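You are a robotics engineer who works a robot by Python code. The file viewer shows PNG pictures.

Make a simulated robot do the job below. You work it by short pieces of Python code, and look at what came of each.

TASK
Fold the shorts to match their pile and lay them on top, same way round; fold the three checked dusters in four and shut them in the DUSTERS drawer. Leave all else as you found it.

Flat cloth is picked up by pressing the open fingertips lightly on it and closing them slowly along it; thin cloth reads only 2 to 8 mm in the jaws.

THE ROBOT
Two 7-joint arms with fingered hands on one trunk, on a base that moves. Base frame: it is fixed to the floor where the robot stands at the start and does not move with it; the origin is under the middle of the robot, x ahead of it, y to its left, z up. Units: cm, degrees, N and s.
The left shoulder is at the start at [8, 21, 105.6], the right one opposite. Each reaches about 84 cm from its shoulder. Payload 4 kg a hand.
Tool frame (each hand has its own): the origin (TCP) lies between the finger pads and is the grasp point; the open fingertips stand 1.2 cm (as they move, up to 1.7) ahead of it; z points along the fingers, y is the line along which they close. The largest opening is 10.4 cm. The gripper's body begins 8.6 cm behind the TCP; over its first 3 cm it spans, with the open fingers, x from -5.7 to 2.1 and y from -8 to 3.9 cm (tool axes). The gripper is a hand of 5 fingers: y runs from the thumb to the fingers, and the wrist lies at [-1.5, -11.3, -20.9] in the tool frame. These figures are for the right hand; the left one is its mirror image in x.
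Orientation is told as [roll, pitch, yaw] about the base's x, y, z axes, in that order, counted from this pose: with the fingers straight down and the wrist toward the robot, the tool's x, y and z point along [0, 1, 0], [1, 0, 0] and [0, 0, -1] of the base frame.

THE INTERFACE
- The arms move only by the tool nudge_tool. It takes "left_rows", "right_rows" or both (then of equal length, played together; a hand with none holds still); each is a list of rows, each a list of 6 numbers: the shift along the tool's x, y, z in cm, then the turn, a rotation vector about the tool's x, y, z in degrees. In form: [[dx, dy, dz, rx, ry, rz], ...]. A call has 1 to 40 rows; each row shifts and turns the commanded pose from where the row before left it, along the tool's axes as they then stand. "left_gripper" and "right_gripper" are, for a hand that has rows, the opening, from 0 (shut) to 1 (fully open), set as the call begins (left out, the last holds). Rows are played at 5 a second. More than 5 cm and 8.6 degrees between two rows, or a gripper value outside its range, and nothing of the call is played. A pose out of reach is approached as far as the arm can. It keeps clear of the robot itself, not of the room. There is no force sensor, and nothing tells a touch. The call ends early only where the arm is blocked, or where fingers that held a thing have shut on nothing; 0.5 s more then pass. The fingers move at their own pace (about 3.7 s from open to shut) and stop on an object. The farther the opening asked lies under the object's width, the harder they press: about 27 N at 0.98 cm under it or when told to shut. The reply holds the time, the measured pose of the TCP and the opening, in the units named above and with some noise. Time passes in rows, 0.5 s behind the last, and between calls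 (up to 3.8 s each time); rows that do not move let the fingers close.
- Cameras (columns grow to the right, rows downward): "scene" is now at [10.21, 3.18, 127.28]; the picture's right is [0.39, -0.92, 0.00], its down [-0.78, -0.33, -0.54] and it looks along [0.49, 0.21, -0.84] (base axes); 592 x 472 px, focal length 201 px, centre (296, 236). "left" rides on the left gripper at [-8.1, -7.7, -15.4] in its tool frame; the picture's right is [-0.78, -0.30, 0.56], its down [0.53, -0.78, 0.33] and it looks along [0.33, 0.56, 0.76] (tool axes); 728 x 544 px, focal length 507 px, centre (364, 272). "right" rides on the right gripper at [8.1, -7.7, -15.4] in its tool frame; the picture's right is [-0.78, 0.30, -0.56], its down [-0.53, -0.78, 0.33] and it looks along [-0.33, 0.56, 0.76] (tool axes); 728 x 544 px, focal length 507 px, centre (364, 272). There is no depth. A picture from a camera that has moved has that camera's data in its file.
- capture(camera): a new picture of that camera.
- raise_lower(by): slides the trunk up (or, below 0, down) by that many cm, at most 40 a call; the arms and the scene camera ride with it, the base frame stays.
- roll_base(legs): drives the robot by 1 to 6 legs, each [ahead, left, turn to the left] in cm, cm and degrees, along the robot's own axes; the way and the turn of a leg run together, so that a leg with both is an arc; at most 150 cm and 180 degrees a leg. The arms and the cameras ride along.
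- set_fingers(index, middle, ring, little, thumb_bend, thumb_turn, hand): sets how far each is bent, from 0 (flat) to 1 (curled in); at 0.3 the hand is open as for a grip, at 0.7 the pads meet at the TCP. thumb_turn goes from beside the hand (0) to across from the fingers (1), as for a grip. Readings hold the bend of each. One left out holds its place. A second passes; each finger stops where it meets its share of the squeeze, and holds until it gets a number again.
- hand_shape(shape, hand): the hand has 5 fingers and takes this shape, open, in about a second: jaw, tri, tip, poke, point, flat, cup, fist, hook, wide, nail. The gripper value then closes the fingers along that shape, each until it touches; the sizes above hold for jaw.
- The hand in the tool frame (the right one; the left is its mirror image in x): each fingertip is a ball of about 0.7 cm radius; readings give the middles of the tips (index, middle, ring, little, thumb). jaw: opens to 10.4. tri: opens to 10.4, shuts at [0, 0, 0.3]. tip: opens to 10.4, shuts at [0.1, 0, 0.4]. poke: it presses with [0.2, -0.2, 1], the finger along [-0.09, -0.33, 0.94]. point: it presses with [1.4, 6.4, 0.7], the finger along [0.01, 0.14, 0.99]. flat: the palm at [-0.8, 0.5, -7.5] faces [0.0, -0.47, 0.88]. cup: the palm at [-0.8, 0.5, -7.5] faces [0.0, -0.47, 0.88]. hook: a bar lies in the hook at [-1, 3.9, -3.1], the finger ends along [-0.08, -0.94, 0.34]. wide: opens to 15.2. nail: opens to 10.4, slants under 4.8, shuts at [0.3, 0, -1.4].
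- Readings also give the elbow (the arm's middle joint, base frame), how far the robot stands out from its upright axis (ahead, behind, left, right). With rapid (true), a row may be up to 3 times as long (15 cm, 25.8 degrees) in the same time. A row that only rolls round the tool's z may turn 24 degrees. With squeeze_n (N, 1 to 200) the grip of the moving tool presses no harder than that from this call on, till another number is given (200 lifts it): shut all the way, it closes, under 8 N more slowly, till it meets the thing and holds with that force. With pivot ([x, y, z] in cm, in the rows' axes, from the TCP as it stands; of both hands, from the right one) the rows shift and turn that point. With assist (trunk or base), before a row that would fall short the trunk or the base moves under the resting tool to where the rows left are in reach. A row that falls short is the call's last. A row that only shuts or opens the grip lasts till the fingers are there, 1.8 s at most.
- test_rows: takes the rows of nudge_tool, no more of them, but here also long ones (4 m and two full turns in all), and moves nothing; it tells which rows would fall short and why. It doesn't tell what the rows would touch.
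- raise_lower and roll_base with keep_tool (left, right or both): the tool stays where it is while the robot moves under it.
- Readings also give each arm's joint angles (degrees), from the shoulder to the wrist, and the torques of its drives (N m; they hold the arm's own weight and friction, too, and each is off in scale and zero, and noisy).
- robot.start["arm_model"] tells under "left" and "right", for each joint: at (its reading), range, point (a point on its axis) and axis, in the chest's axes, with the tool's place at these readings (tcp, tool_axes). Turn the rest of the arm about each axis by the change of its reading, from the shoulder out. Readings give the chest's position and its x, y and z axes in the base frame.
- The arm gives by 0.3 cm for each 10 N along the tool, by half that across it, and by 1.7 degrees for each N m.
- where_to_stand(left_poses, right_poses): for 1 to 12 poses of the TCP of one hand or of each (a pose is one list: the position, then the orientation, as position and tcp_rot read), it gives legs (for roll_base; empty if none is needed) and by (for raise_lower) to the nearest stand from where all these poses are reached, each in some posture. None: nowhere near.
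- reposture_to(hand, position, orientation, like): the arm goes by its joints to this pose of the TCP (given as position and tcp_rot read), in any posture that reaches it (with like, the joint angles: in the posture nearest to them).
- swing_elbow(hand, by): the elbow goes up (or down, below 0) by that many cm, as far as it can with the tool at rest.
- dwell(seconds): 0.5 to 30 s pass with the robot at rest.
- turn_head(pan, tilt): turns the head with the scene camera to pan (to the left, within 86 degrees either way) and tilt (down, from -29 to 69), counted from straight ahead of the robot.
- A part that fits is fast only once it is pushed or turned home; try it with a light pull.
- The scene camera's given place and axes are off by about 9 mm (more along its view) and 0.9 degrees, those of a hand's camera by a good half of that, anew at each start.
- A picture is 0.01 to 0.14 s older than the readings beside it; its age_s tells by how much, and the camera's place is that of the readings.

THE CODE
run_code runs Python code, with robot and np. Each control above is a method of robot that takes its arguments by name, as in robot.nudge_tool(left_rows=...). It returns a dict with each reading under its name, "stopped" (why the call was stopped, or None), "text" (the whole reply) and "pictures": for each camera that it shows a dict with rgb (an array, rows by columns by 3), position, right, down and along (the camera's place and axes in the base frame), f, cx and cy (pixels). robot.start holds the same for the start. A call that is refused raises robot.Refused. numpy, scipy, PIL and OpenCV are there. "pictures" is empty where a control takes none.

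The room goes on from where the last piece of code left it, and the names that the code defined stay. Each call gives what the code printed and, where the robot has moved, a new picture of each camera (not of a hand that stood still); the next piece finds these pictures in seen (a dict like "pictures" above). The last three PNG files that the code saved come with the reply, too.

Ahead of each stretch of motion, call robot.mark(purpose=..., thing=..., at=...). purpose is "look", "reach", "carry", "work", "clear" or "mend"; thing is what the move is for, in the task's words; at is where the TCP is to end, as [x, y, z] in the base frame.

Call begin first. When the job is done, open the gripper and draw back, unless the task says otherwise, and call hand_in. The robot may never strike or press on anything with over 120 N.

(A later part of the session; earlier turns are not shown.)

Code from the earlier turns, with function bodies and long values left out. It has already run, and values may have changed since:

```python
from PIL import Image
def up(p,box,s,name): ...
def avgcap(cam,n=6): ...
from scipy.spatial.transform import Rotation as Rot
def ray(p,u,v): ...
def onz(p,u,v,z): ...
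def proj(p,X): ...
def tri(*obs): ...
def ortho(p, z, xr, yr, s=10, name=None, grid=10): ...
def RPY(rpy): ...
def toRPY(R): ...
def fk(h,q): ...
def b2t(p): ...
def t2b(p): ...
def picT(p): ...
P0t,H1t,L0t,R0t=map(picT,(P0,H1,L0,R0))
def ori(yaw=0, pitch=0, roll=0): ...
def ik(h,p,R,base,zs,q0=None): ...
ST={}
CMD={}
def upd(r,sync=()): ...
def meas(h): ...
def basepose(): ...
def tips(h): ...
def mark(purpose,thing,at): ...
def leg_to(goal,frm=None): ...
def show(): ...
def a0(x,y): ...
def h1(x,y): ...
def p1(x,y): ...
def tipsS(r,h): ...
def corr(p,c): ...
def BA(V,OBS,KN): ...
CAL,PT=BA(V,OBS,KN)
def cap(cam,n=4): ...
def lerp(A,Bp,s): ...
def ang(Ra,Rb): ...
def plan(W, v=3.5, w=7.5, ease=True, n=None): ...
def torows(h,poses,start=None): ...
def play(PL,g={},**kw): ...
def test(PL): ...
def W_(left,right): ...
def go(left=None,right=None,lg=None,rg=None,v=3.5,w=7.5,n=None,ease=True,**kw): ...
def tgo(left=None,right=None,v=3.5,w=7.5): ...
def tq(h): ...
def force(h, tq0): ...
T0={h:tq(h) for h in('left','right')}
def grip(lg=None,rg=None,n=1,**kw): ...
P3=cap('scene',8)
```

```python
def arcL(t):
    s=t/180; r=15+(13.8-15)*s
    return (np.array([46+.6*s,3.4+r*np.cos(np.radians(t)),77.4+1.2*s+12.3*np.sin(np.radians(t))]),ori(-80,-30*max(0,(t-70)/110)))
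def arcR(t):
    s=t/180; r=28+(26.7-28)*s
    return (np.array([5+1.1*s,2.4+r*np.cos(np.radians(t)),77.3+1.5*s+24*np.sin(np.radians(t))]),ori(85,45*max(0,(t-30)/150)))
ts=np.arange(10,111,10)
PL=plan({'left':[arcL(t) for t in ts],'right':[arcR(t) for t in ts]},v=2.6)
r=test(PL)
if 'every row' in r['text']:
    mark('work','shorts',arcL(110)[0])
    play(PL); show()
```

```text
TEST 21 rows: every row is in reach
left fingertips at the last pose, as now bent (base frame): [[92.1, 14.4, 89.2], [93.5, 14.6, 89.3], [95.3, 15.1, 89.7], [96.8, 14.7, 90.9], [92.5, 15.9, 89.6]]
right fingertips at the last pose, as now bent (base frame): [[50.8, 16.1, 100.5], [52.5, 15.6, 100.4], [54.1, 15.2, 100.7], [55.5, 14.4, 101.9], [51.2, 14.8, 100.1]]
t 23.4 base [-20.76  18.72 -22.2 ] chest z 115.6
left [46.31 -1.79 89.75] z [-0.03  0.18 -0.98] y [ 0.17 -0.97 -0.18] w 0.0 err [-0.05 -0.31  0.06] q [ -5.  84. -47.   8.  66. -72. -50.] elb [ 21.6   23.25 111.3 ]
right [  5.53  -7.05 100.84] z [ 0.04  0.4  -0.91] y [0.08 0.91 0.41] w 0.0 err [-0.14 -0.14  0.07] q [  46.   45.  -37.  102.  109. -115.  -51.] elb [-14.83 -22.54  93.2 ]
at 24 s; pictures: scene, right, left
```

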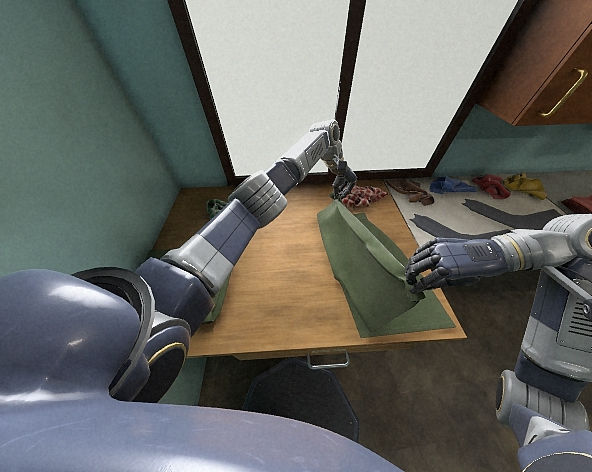

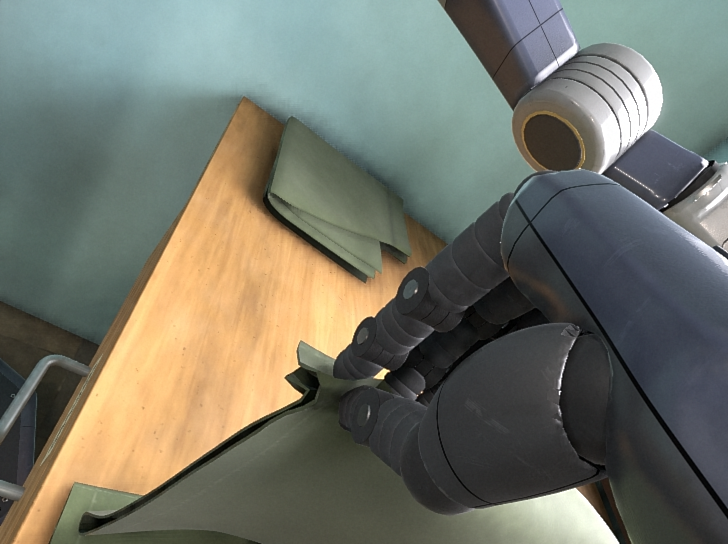

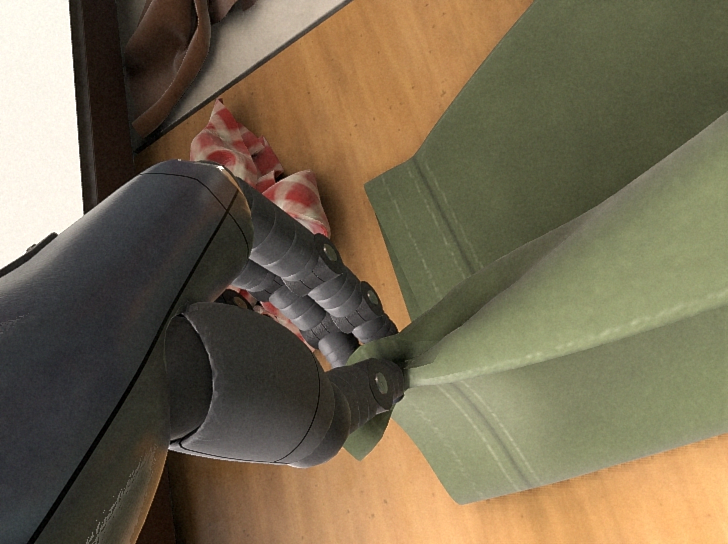

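```python
mark('work','shorts',arcL(110)[0])
r=upd(robot.roll_base(legs=[leg_to((-21,-3,-22))],keep_tool='both'))
print([l for l in r['text'].split('\n') if l.split(':')[0] not in r])
show()
P4=cap('scene',6); ortho(P4,76.4,(-10,70),(-45,45),11,'a.png')
```

```text
[]
t 28.6 base [-20.93  -2.86 -21.8 ] chest z 115.61
left [46.17 -1.46 89.8 ] z [-0.03  0.19 -0.98] y [ 0.17 -0.97 -0.19] w 0.0 err [-0.19  0.02  0.11] q [ 32.  69. -48.  50.  67. -88. -51.] elb [ 21.07  20.03 103.7 ]
right [  5.39  -6.79 100.79] z [ 0.03  0.4  -0.91] y [0.08 0.91 0.41] w 0.0 err [-0.28  0.12  0.02] q [ 20.  41. -50. 120.  87. -87. -28.] elb [ -8.64 -38.91  92.2 ]
at 29 s; pictures: scene, left, a.png
```

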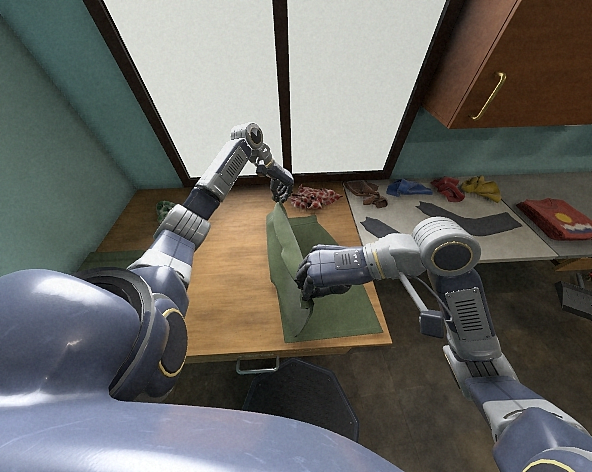

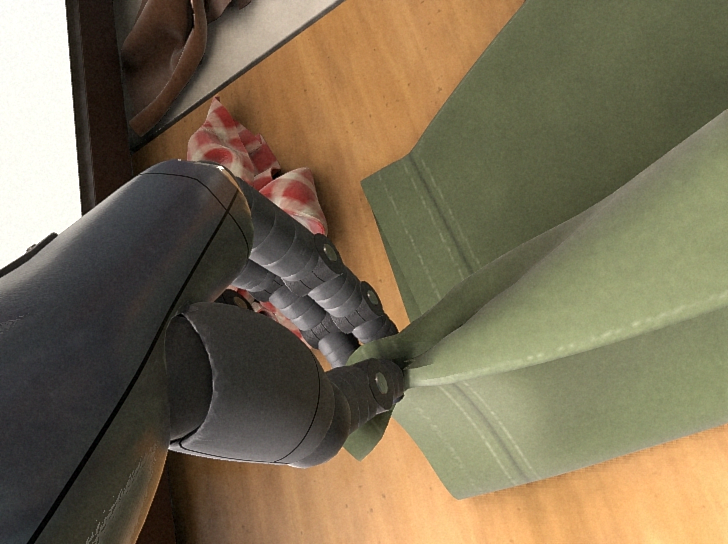

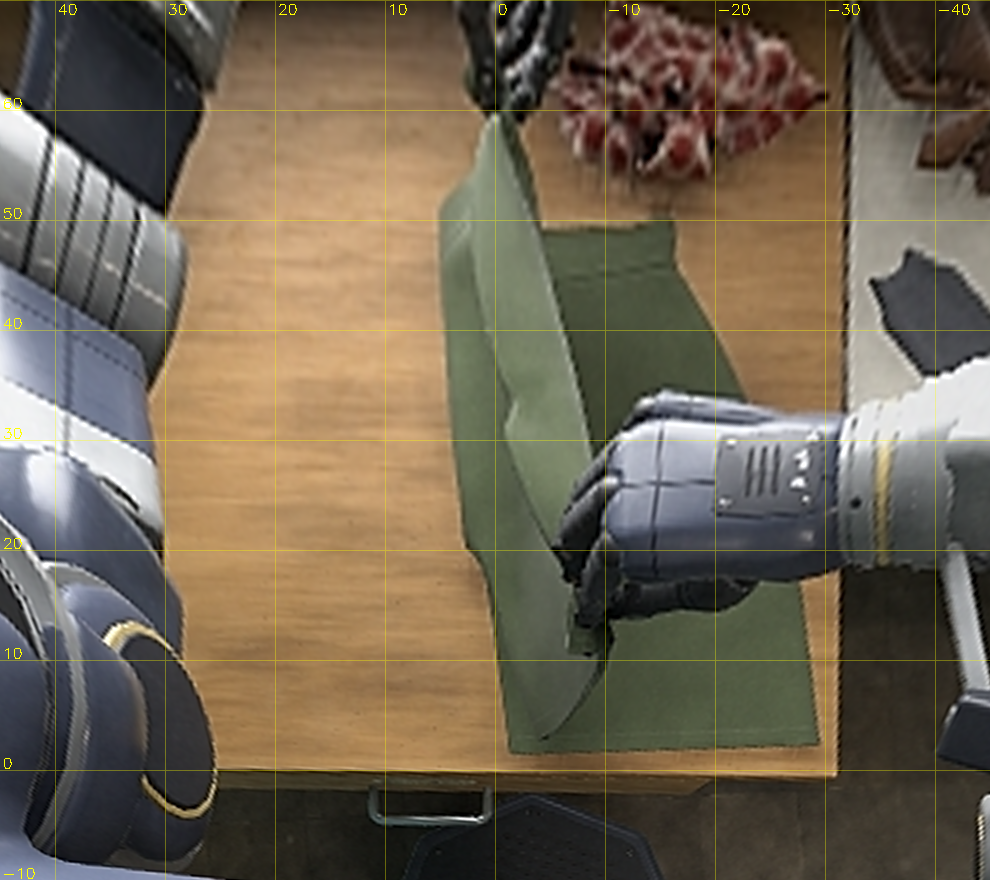

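```python
for h in('left','right'): CMD[h]=meas(h)
def arcR2(t):
    p,R=arcR(t); s=(t-100)/80
    return (np.array([p[0],-1.5+22.5*np.cos(np.radians(t)),78.8+18.5*np.sin(np.radians(t))]),R)
tl=[115,125,135,145,155,165]; tr=[103,118,131,144,156,168]
PL=plan({'left':[arcL(t) for t in tl],'right':[arcR2(t) for t in tr]},v=2.4)
r=test(PL)
if 'every row' in r['text']:
    mark('work','shorts',arcL(165)[0])
    play(PL); show()
    P4=cap('scene',6); ortho(P4,76.6,(-10,70),(-45,25),12,'a.png')
```

```text
TEST 13 rows: every row is in reach
left fingertips at the last pose, as now bent (base frame): [[91.1, 6.2, 80.9], [92.6, 6.4, 81.0], [94.4, 6.8, 81.6], [95.9, 6.0, 82.6], [91.6, 7.6, 81.7]]
right fingertips at the last pose, as now bent (base frame): [[48.9, -0.4, 82.4], [50.7, -0.9, 82.2], [52.2, -1.3, 82.5], [53.5, -2.4, 83.6], [49.4, -1.4, 81.7]]
t 32.2 base [-20.93  -2.85 -21.8 ] chest z 115.59
left [ 46.61 -10.13  81.71] z [-0.07  0.43 -0.9 ] y [ 0.16 -0.89 -0.44] w 0.0 err [ 0.06 -0.11  0.03] q [  6.  75. -53.  17.  60. -78. -52.] elb [ 22.16   7.36 106.8 ]
right [  6.   -23.56  82.62] z [ 0.06  0.66 -0.75] y [0.07 0.75 0.66] w 0.0 err [-0.03 -0.05 -0.03] q [  54.   16.  -48.   84.   91. -113.  -90.] elb [-21.24 -32.4   86.4 ]
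at 32 s; pictures: scene, right, left, a.png
```

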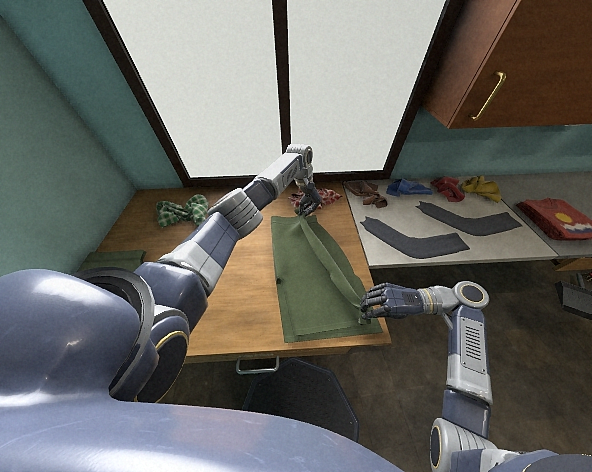

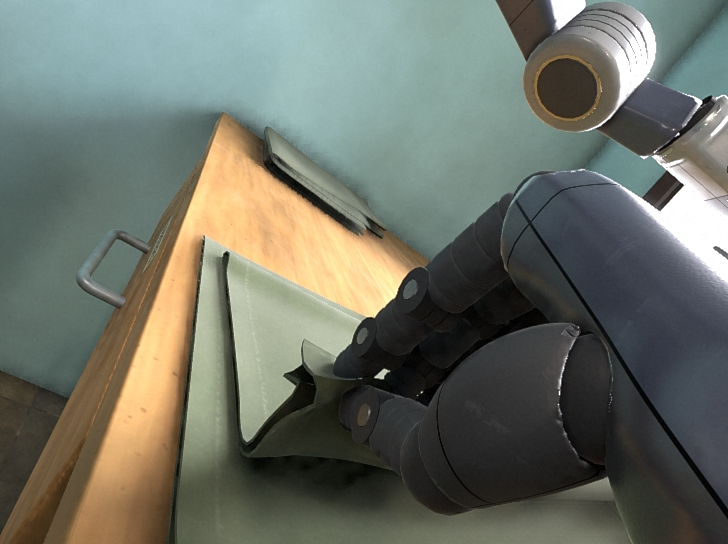

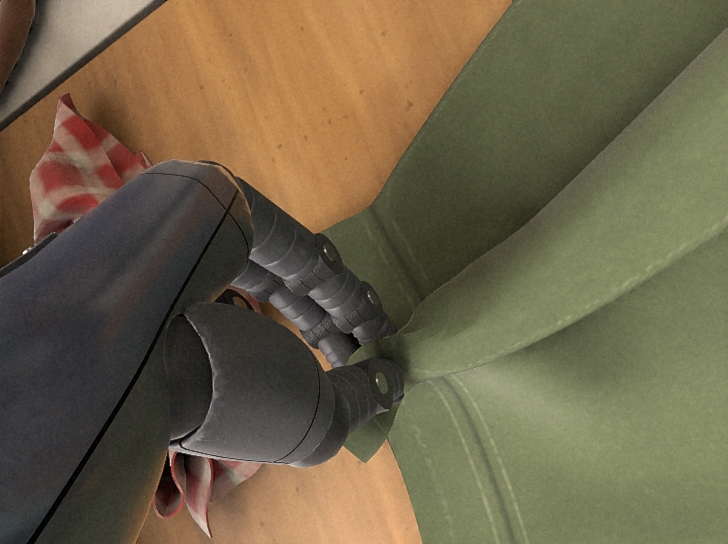

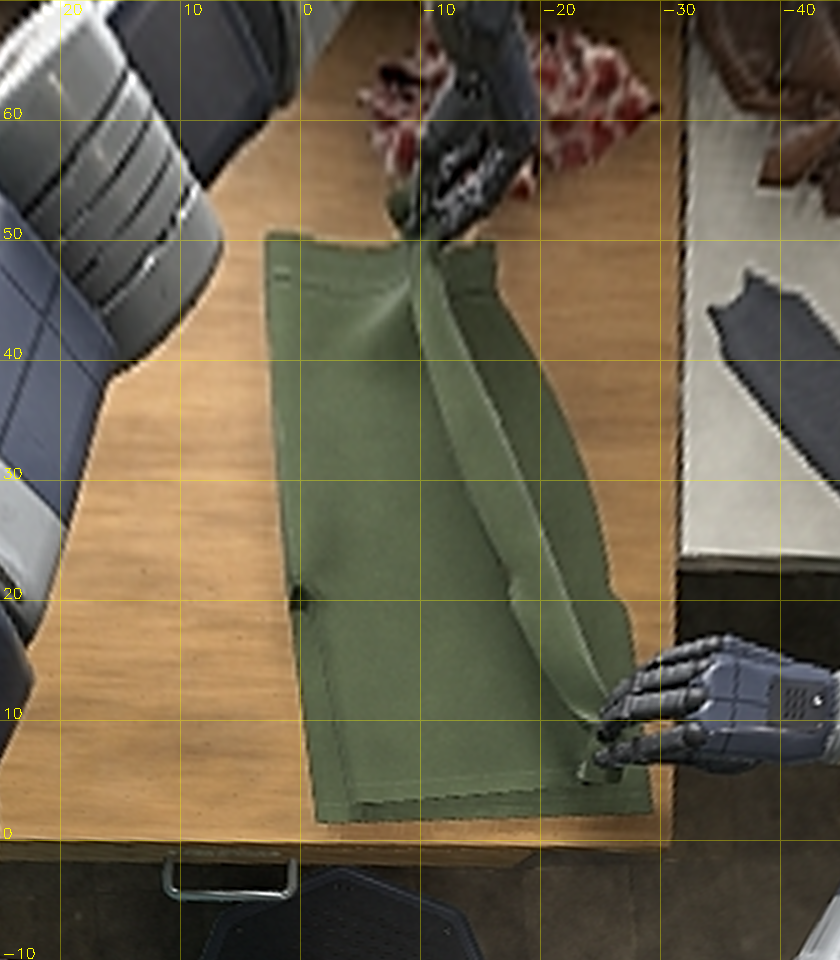

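```python
mark('work','shorts',(46.3,-9.5,78.4))
go(left=[((46.3,-9.6,78.4),ori(-80,-20))],right=[((4.8,-21.8,78.4),ori(85,25))],v=1.5,w=5)
mark('clear','shorts',(46.5,-16,79))
grip(0.14,0.14,n=3)
go(left=[((46.5,-13,78.3),ori(-80,-12)),((46.5,-17,78.6),ori(-80,-5)),((44,-18,85),ori(-70,0))],right=[((4.6,-26,78.3),ori(85,20)),((4.6,-30,78.6),ori(85,15)),((6,-32,85),ori(75,10))],v=[1.4,1.6,3])
show()
P4=cap('scene',6); ortho(P4,76.6,(-10,70),(-45,25),12,'a.png')
```

```text
t 38.6 base [-20.93  -2.85 -21.8 ] chest z 115.62
left [ 44.07 -18.    85.04] z [ 0.  0. -1.] y [ 0.35 -0.94  0.  ] w 1.51 err [ 0.07 -0.    0.04] q [ 18.  61. -49.  52.  61. -66. -32.] elb [ 19.91  13.59 100.1 ]
right [  6.06 -32.17  84.92] z [ 0.04  0.17 -0.99] y [0.26 0.95 0.17] w 1.35 err [ 0.06 -0.17 -0.08] q [  69.   37.  -69.  101.   85. -102.  -71.] elb [-23.57 -42.55  91.2 ]
at 39 s; pictures: scene, right, left, a.png
```

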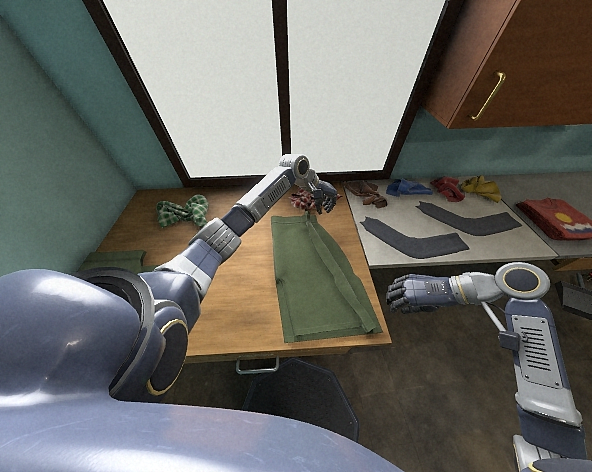

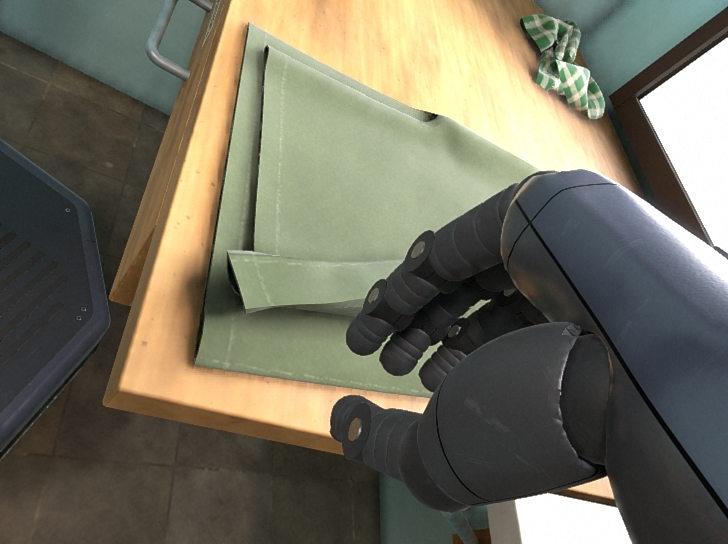

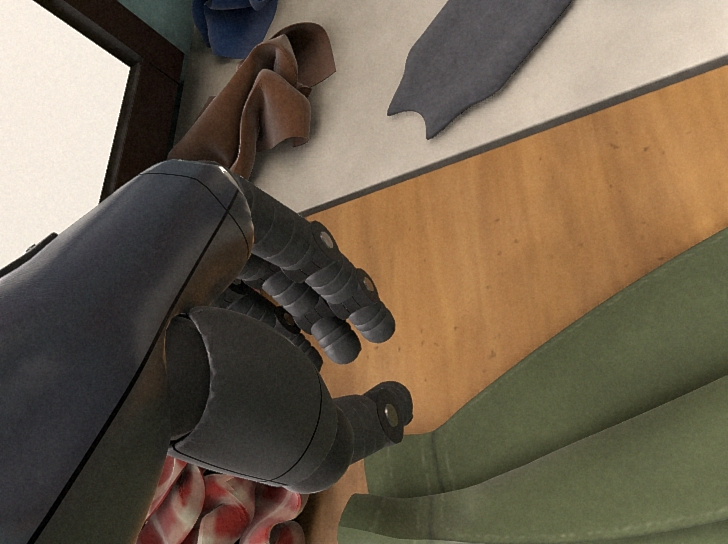

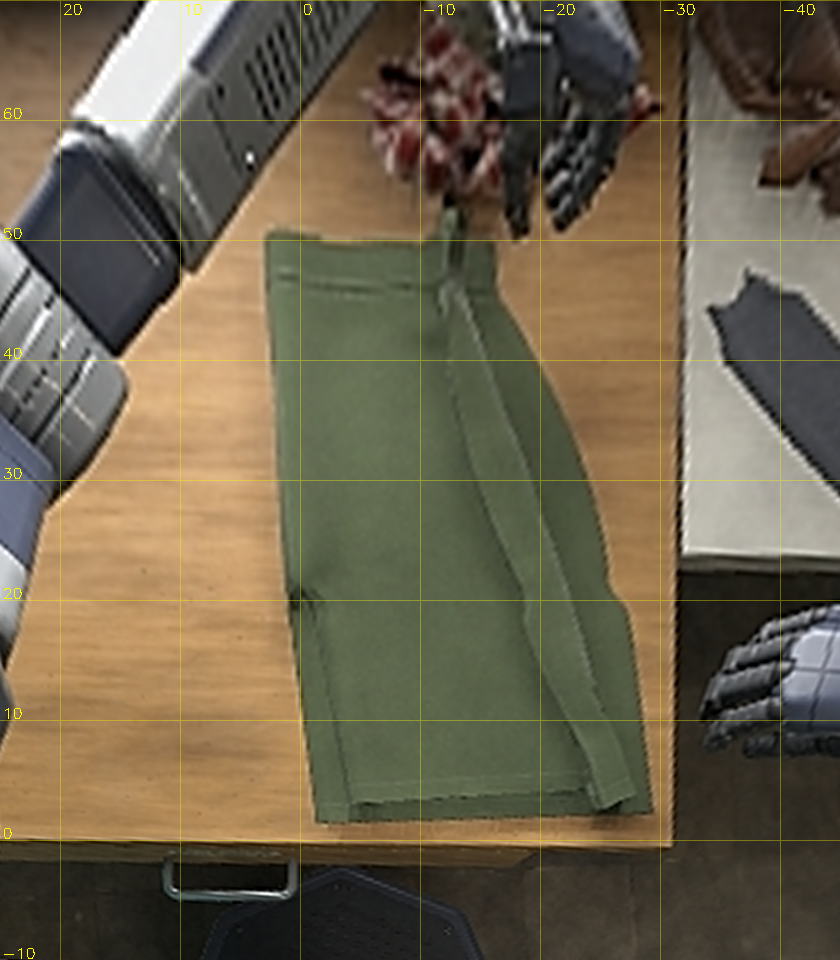

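```python
L4,R4=cap('left'),cap('right')
up(P4,(255,200,400,355),7,'a.png')
up(R4,(180,200,460,420),4,'b.png')
ortho(L4,77,(20,60),(-30,0),25,'c.png',grid=5)
```

```text
at 39 s; pictures: a.png, b.png, c.png
```

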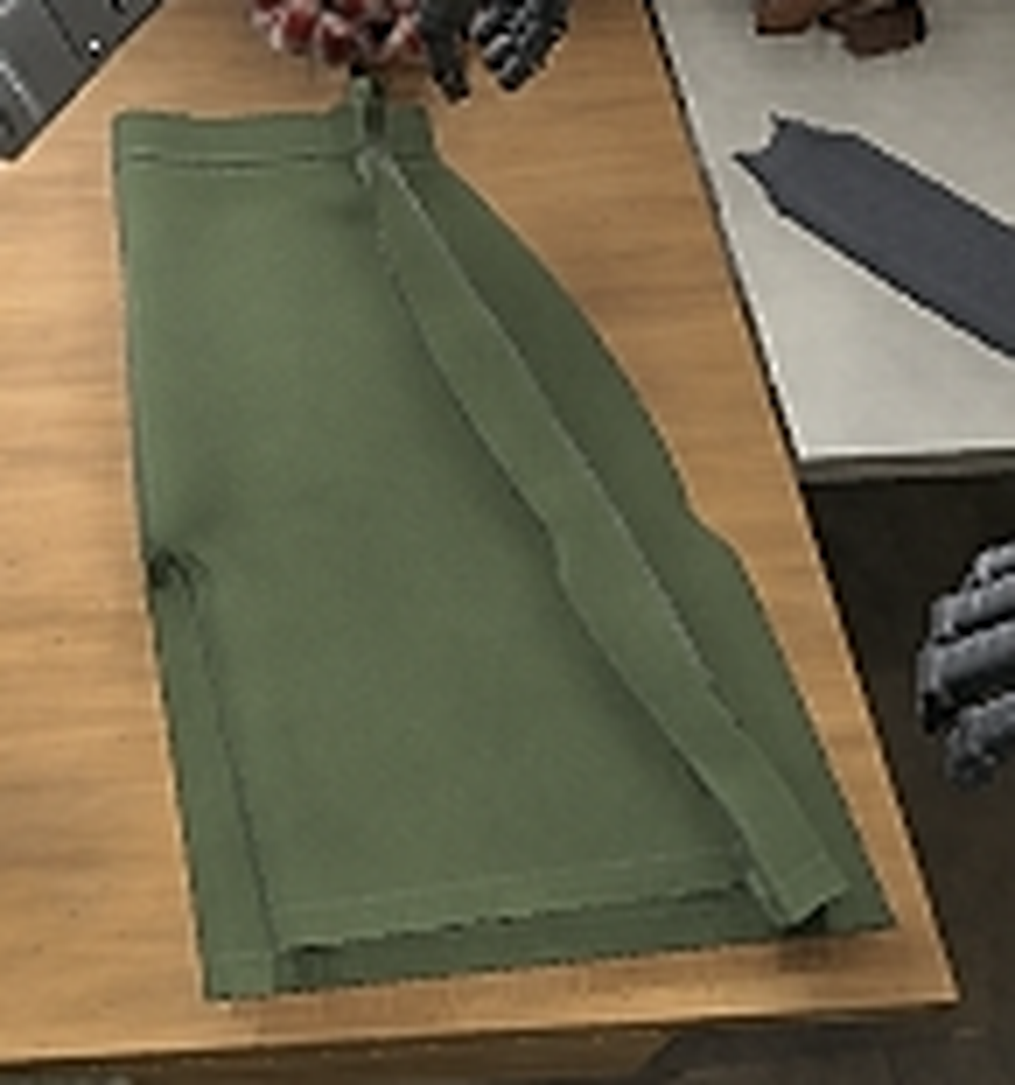

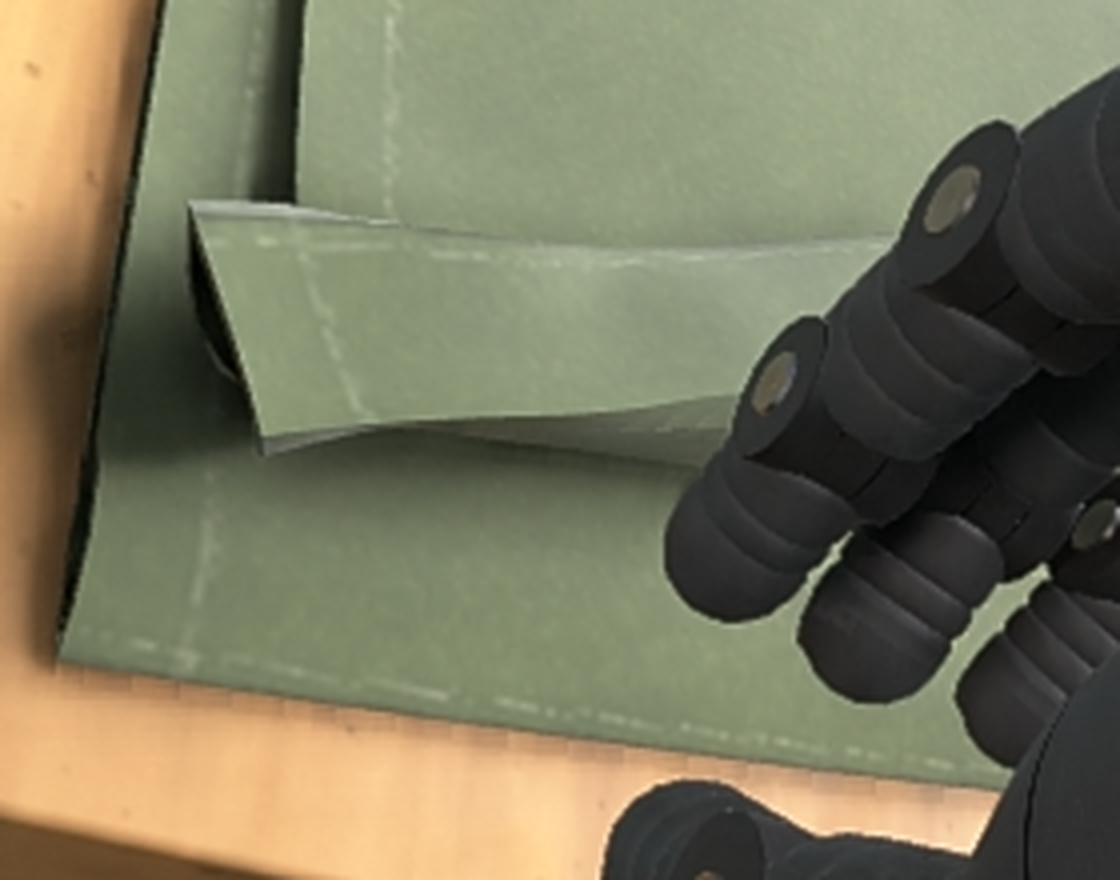

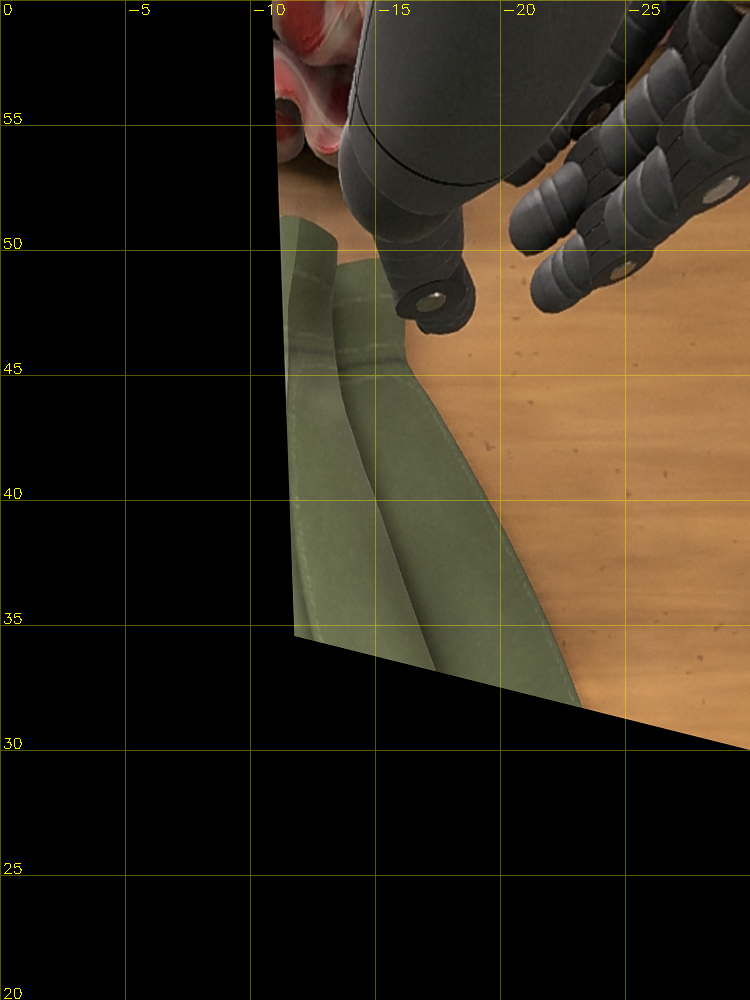

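```python
mark('mend','shorts',(19,-2.5,77.6))
upd(robot.roll_base(legs=[leg_to((-25,-12,0))]),('left','right'))
upd(robot.turn_head(pan=0,tilt=55))
show()
tgo(left=[((19,-2.5,81),ori(-60)),((19,-2.5,77.6),ori(-60))],right=[((22,-12.5,81),ori(18)),((22,-12.5,78),ori(18))])
```

```text
t 41.5 base [-25.05 -11.48  -0.2 ] chest z 115.63
left [40.99 -2.11 84.99] z [ 0.  0. -1.] y [ 0.67 -0.75 -0.  ] w 1.51 err [-0.05 -0.09  0.05] q [ 18.  61. -49.  52.  61. -66. -32.] elb [  6.87  18.32 100.1 ]
right [ 10.84 -29.3   84.89] z [-0.02  0.17 -0.99] y [-0.11  0.98  0.17] w 1.35 err [-0.05 -0.09  0.01] q [  69.   37.  -69.  101.   85. -102.  -72.] elb [-12.87 -49.85  91.2 ]
TEST 13 rows: every row is in reach
left fingertips at the last pose, as now bent (base frame): [[65.4, 16.8, 77.2], [67.0, 17.4, 77.2], [68.6, 17.9, 77.6], [70.0, 18.3, 78.8], [64.8, 19.8, 77.3]]
right fingertips at the last pose, as now bent (base frame): [[68.2, 8.8, 77.7], [68.6, 7.1, 77.7], [68.8, 5.5, 78.1], [69.3, 4.0, 79.3], [65.4, 7.7, 77.8]]
at 41 s; pictures: scene, right, left
```

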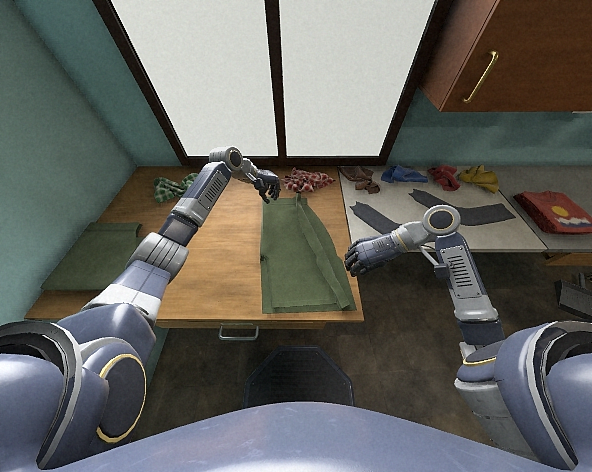

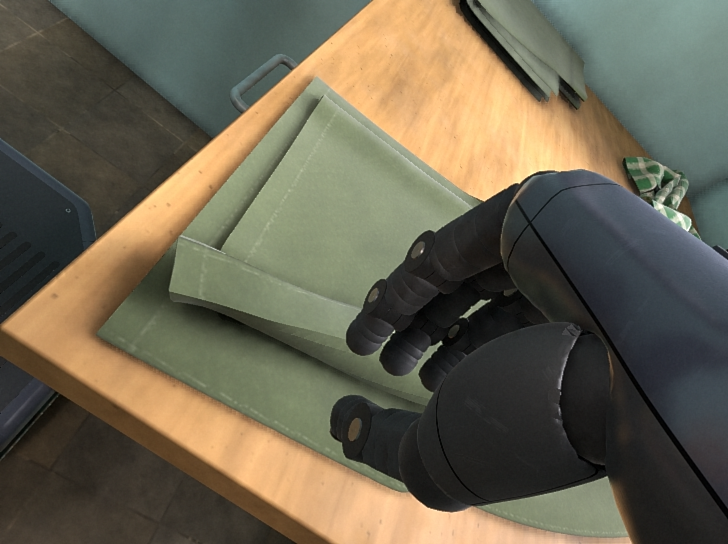

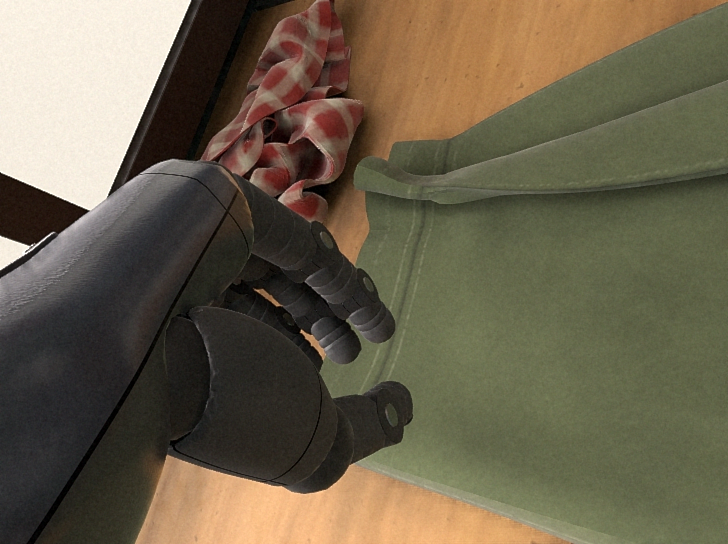

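```python
R5=cap('right'); L5=cap('left')
print('flap hem corner',tri((R5,178,236),(R4,227.5,250.5)),'lower corner',tri((R5,98,336),(R4,194.5,365)),'upper inner',tri((R5,324,93),(R4,267,45)),'lower inner',tri((R5,316,76),(R4,248,23)))
mark('mend','shorts',(22,-12.5,78))
go(left=[((19,-2.5,81.5),ori(-60))],right=[((22,-12.5,82),ori(18))],rg=1.0,v=3)
T0={h:tq(h) for h in('left','right')}
go(left=[((19,-2.5,77.4),ori(-60))],right=[((22,-12.5,78.0),ori(18))],v=1.3)
show()
for h in('left','right'): print(force(h,T0[h]),tips(h)[:,2]-.7)
```

```text
flap hem corner (array([  2.36, -24.34,  78.49]), [0.06, 0.06]) lower corner (array([  2.56, -29.41,  76.2 ]), [0.01, 0.01]) upper inner (array([ 3.  , -4.33, 77.38]), [0.05, 0.05]) lower inner (array([ 1.6 , -1.28, 76.29]), [0.03, 0.03])
t 46.3 base [-25.04 -11.48  -0.2 ] chest z 115.68
left [18.97 -2.52 77.59] z [ 0. -0. -1.] y [ 0.5  -0.86  0.  ] w 1.51 err [-0.03 -0.02  0.19] q [ 52.  24. -68.  99.  45. -77. -37.] elb [-11.55  19.1   87.9 ]
right [ 22.   -12.51  78.06] z [-0.  0. -1.] y [0.95 0.31 0.  ] w 10.34 err [ 0.   -0.01  0.06] q [ 23.  28. -68.  97.   7. -75.  32.] elb [ -5.75 -39.99  88.8 ]
[2.53 0.54 3.71] [76.53 76.5  76.92 78.06 76.59]
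[0.71 0.34 0.42] [77.09 76.97 77.37 79.21 77.07]
at 46 s; pictures: scene, right, left
```

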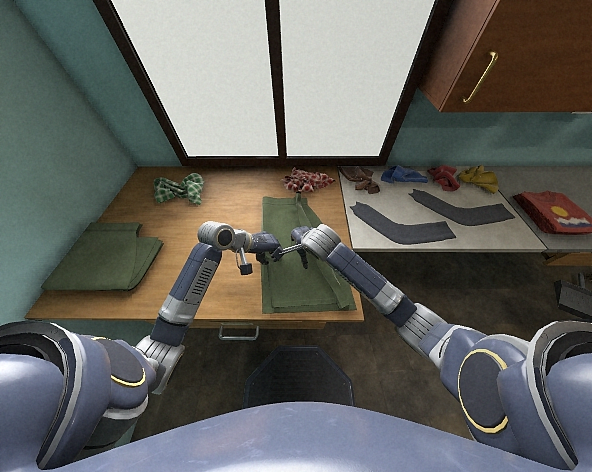

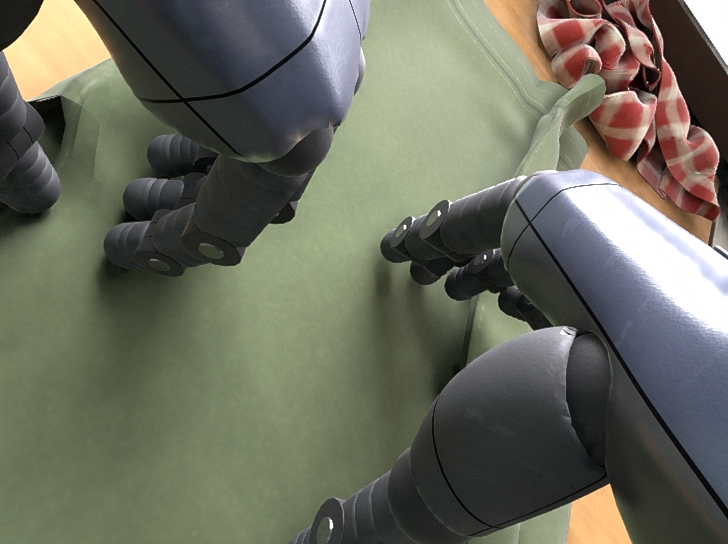

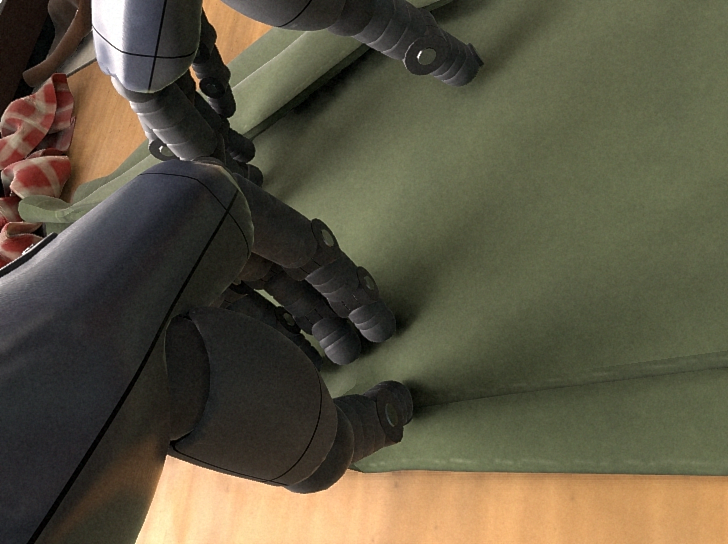

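```python
mark('mend','shorts',(26.6,-27,78))
go(right=[((22.6,-14.4,77.85),ori(18)),((26.5,-26.5,77.75),ori(18)),((26,-29,83),ori(15))],v=[1.3,1.3,2.5])
show()
P5=cap('scene',6); ortho(P5,76.8,(-5,60),(-40,15),14,'a.png')
```

```text
t 49.8 base [-25.04 -11.48  -0.2 ] chest z 115.57
left [18.97 -2.59 77.55] z [ 0. -0. -1.] y [ 0.5  -0.86  0.  ] w 1.43 err [-0.03 -0.09  0.15] q [ 52.  24. -68. 100.  45. -77. -37.] elb [-11.55  19.1   87.8 ]
right [ 26.01 -29.06  83.08] z [ 0.    0.01 -1.  ] y [0.97 0.26 0.  ] w 10.37 err [ 0.01 -0.06  0.08] q [ 48.  32. -62. 102.  26. -78.   9.] elb [ -8.36 -45.54  89.7 ]
at 50 s; pictures: scene, right, a.png
```

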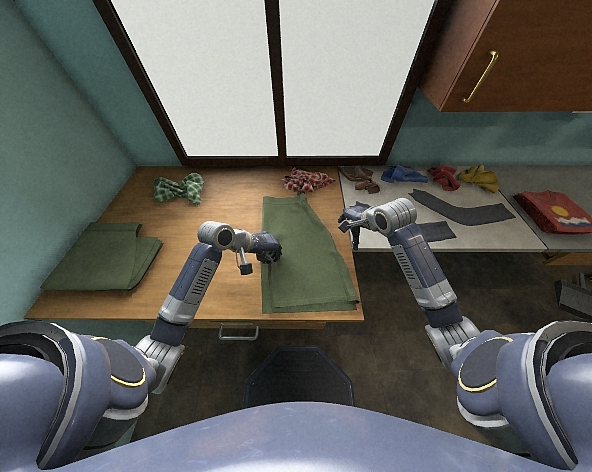

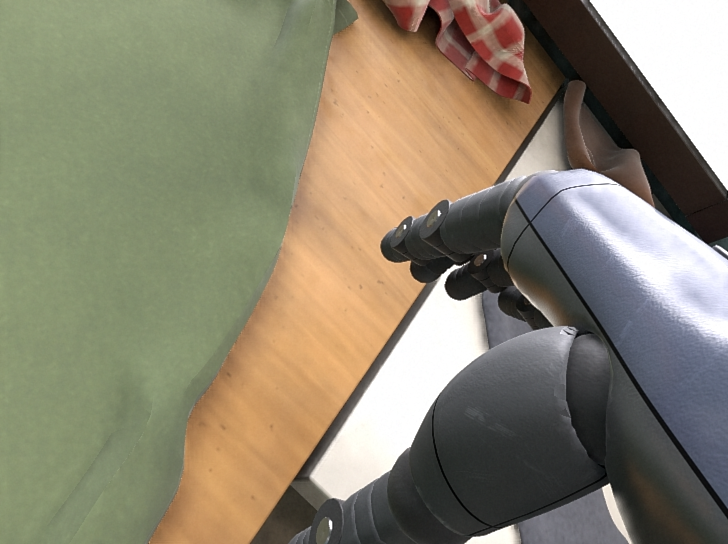

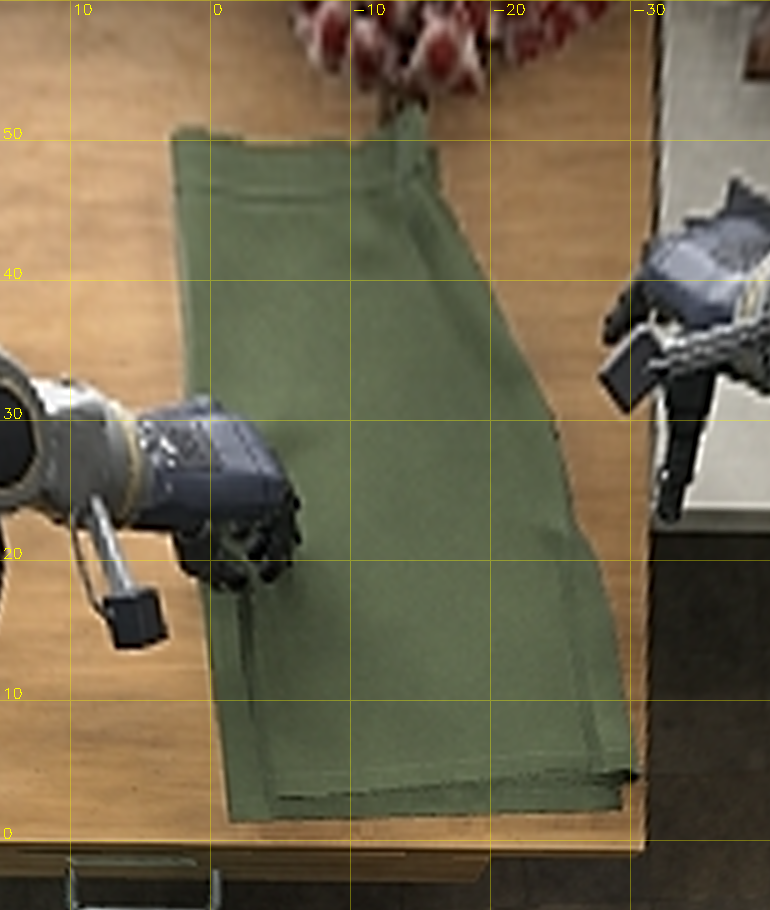

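```python
P5=cap('scene',10)
up(P5,(15,155,215,335),6,'a.png')
P0c=corr(P0t,CAL['scene'])
a=ortho(P5,78.7,(-5,45),(25,80),14,grid=5); b=ortho(P0c,78.7,(-5,45),(25,80),14,grid=5)
Image.fromarray(np.hstack([a,b])).save('b.png')
a=ortho(P5,76,(-5,75),(25,80),11,grid=5); b=ortho(P0c,76,(-5,75),(25,80),11,grid=5)
Image.fromarray(np.hstack([a,b])).save('c.png')
```

```text
at 50 s; pictures: a.png, b.png, c.png
```

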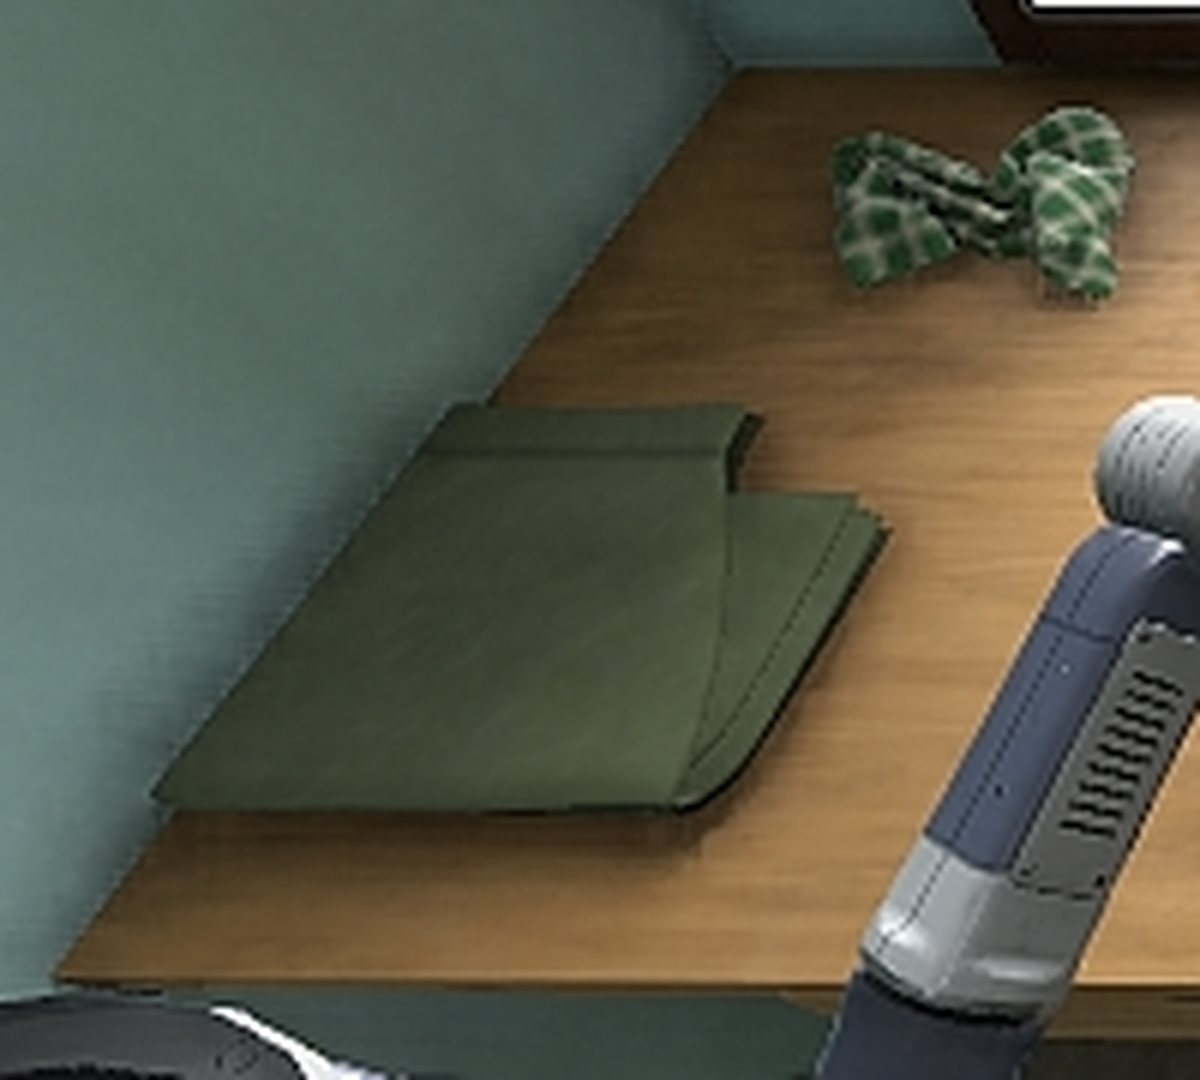

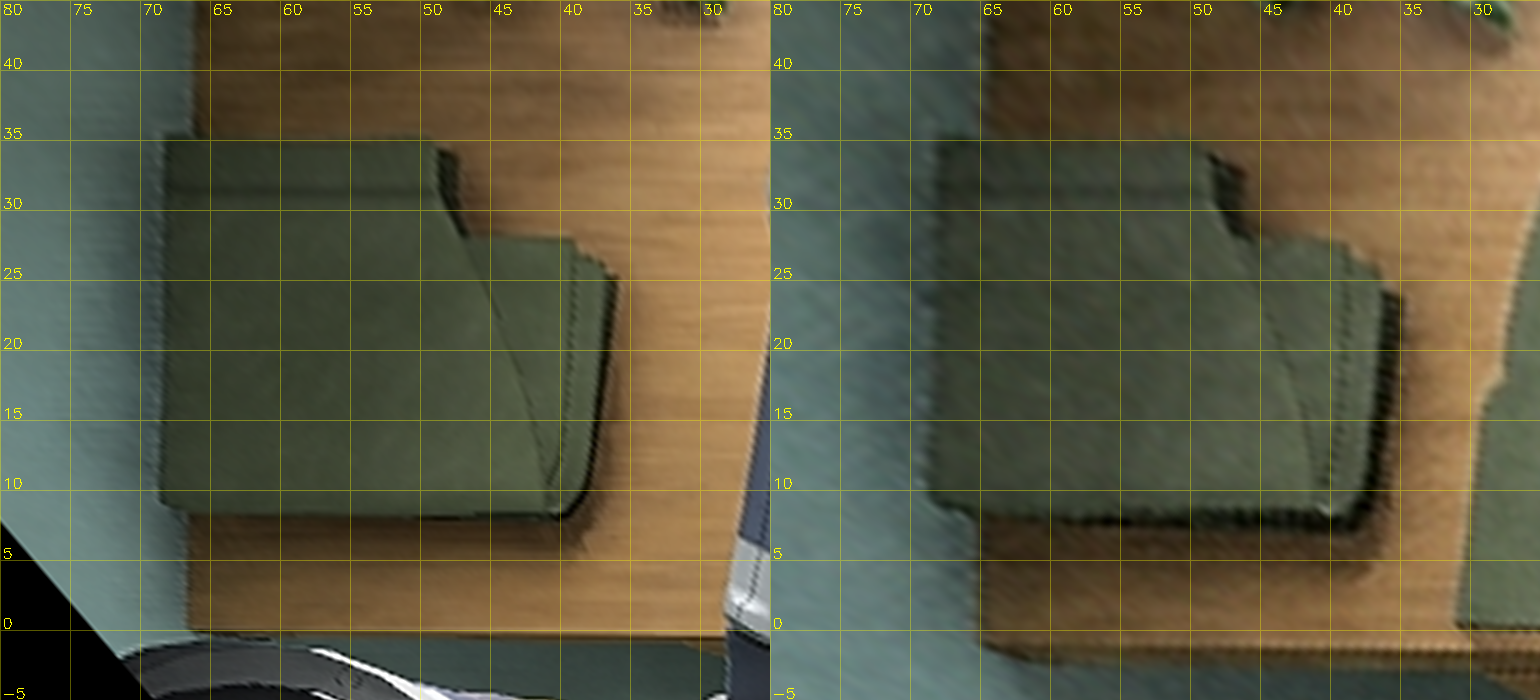

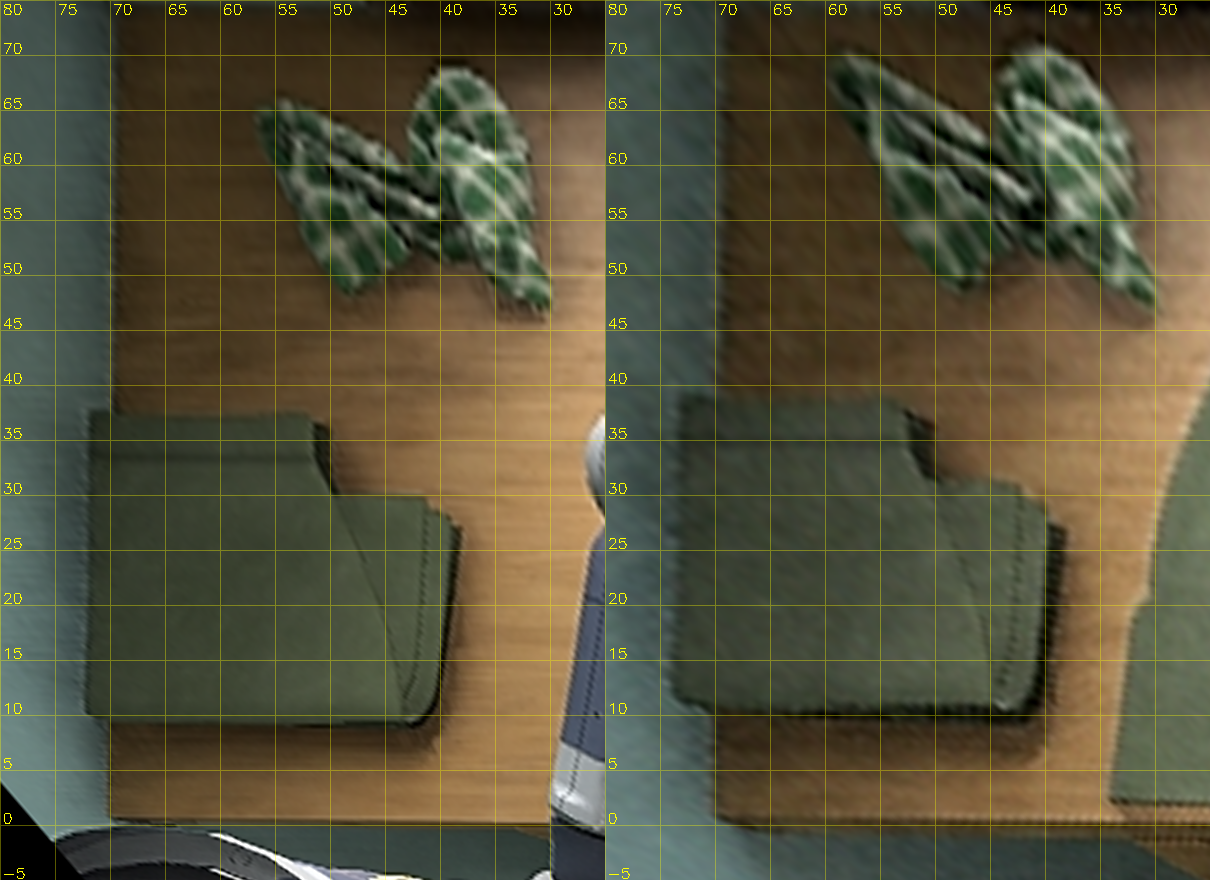

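```python
RL,RR=ori(5),ori(15,0,6)
WL=[((20,-2.8,81),ori(-50)),((22,-3.2,81),RL)]; WR=[((25,-28,83),ori(15)),((22.9,-23.2,81),RR)]
r=tgo(left=WL+[((22,-3.2,77.1),RL)],right=WR+[((22.9,-23.2,77.15),RR)])
if 'every row' in r['text']:
    mark('reach','shorts',(22,-3.2,77.1))
    go(left=WL,right=WR,lg=.6,rg=.6)
    T0={h:tq(h) for h in('left','right')}
    go(left=[((22,-3.2,78.3),RL),((22,-3.2,77.1),RL)],right=[((22.9,-23.2,78.3),RR),((22.9,-23.2,77.15),RR)],v=[1.5,.6])
    show()
    for h in('left','right'): print(force(h,T0[h]),tips(h)[:,2]-.7)
```

```text
TEST 11 rows: every row is in reach
left fingertips at the last pose, as now bent (base frame): [[69.6, 16.5, 76.8], [69.6, 18.2, 76.8], [69.5, 19.9, 77.1], [69.8, 21.4, 78.3], [67.5, 17.1, 77.0]]
right fingertips at the last pose, as now bent (base frame): [[72.0, -1.5, 77.0], [72.3, -3.1, 76.7], [72.4, -4.9, 76.9], [72.1, -6.6, 78.5], [60.3, -3.4, 77.0]]
t 53.7 base [-25.04 -11.48  -0.2 ] chest z 115.64
left [21.93 -3.26 77.55] z [ 0.01  0.   -1.  ] y [1.   0.09 0.01] w 6.37 err [-0.07 -0.06  0.45] q [ 31.  17. -65. 102.  -8. -81.  41.] elb [-11.1   14.72  86.7 ]
right [ 23.   -23.18  77.59] z [-0.02  0.1  -0.99] y [0.97 0.26 0.01] w 6.18 err [0.1  0.02 0.44] q [ 50.  20. -68. 101.  19. -70.  10.] elb [-12.74 -41.24  87.1 ]
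[ 1.2  -0.27  8.68] [76.55 76.5  76.88 78.19 76.4 ]
[-0.61 -0.37  8.07] [76.6  76.57 76.64 77.7  76.52]
at 54 s; pictures: scene, right, left
```

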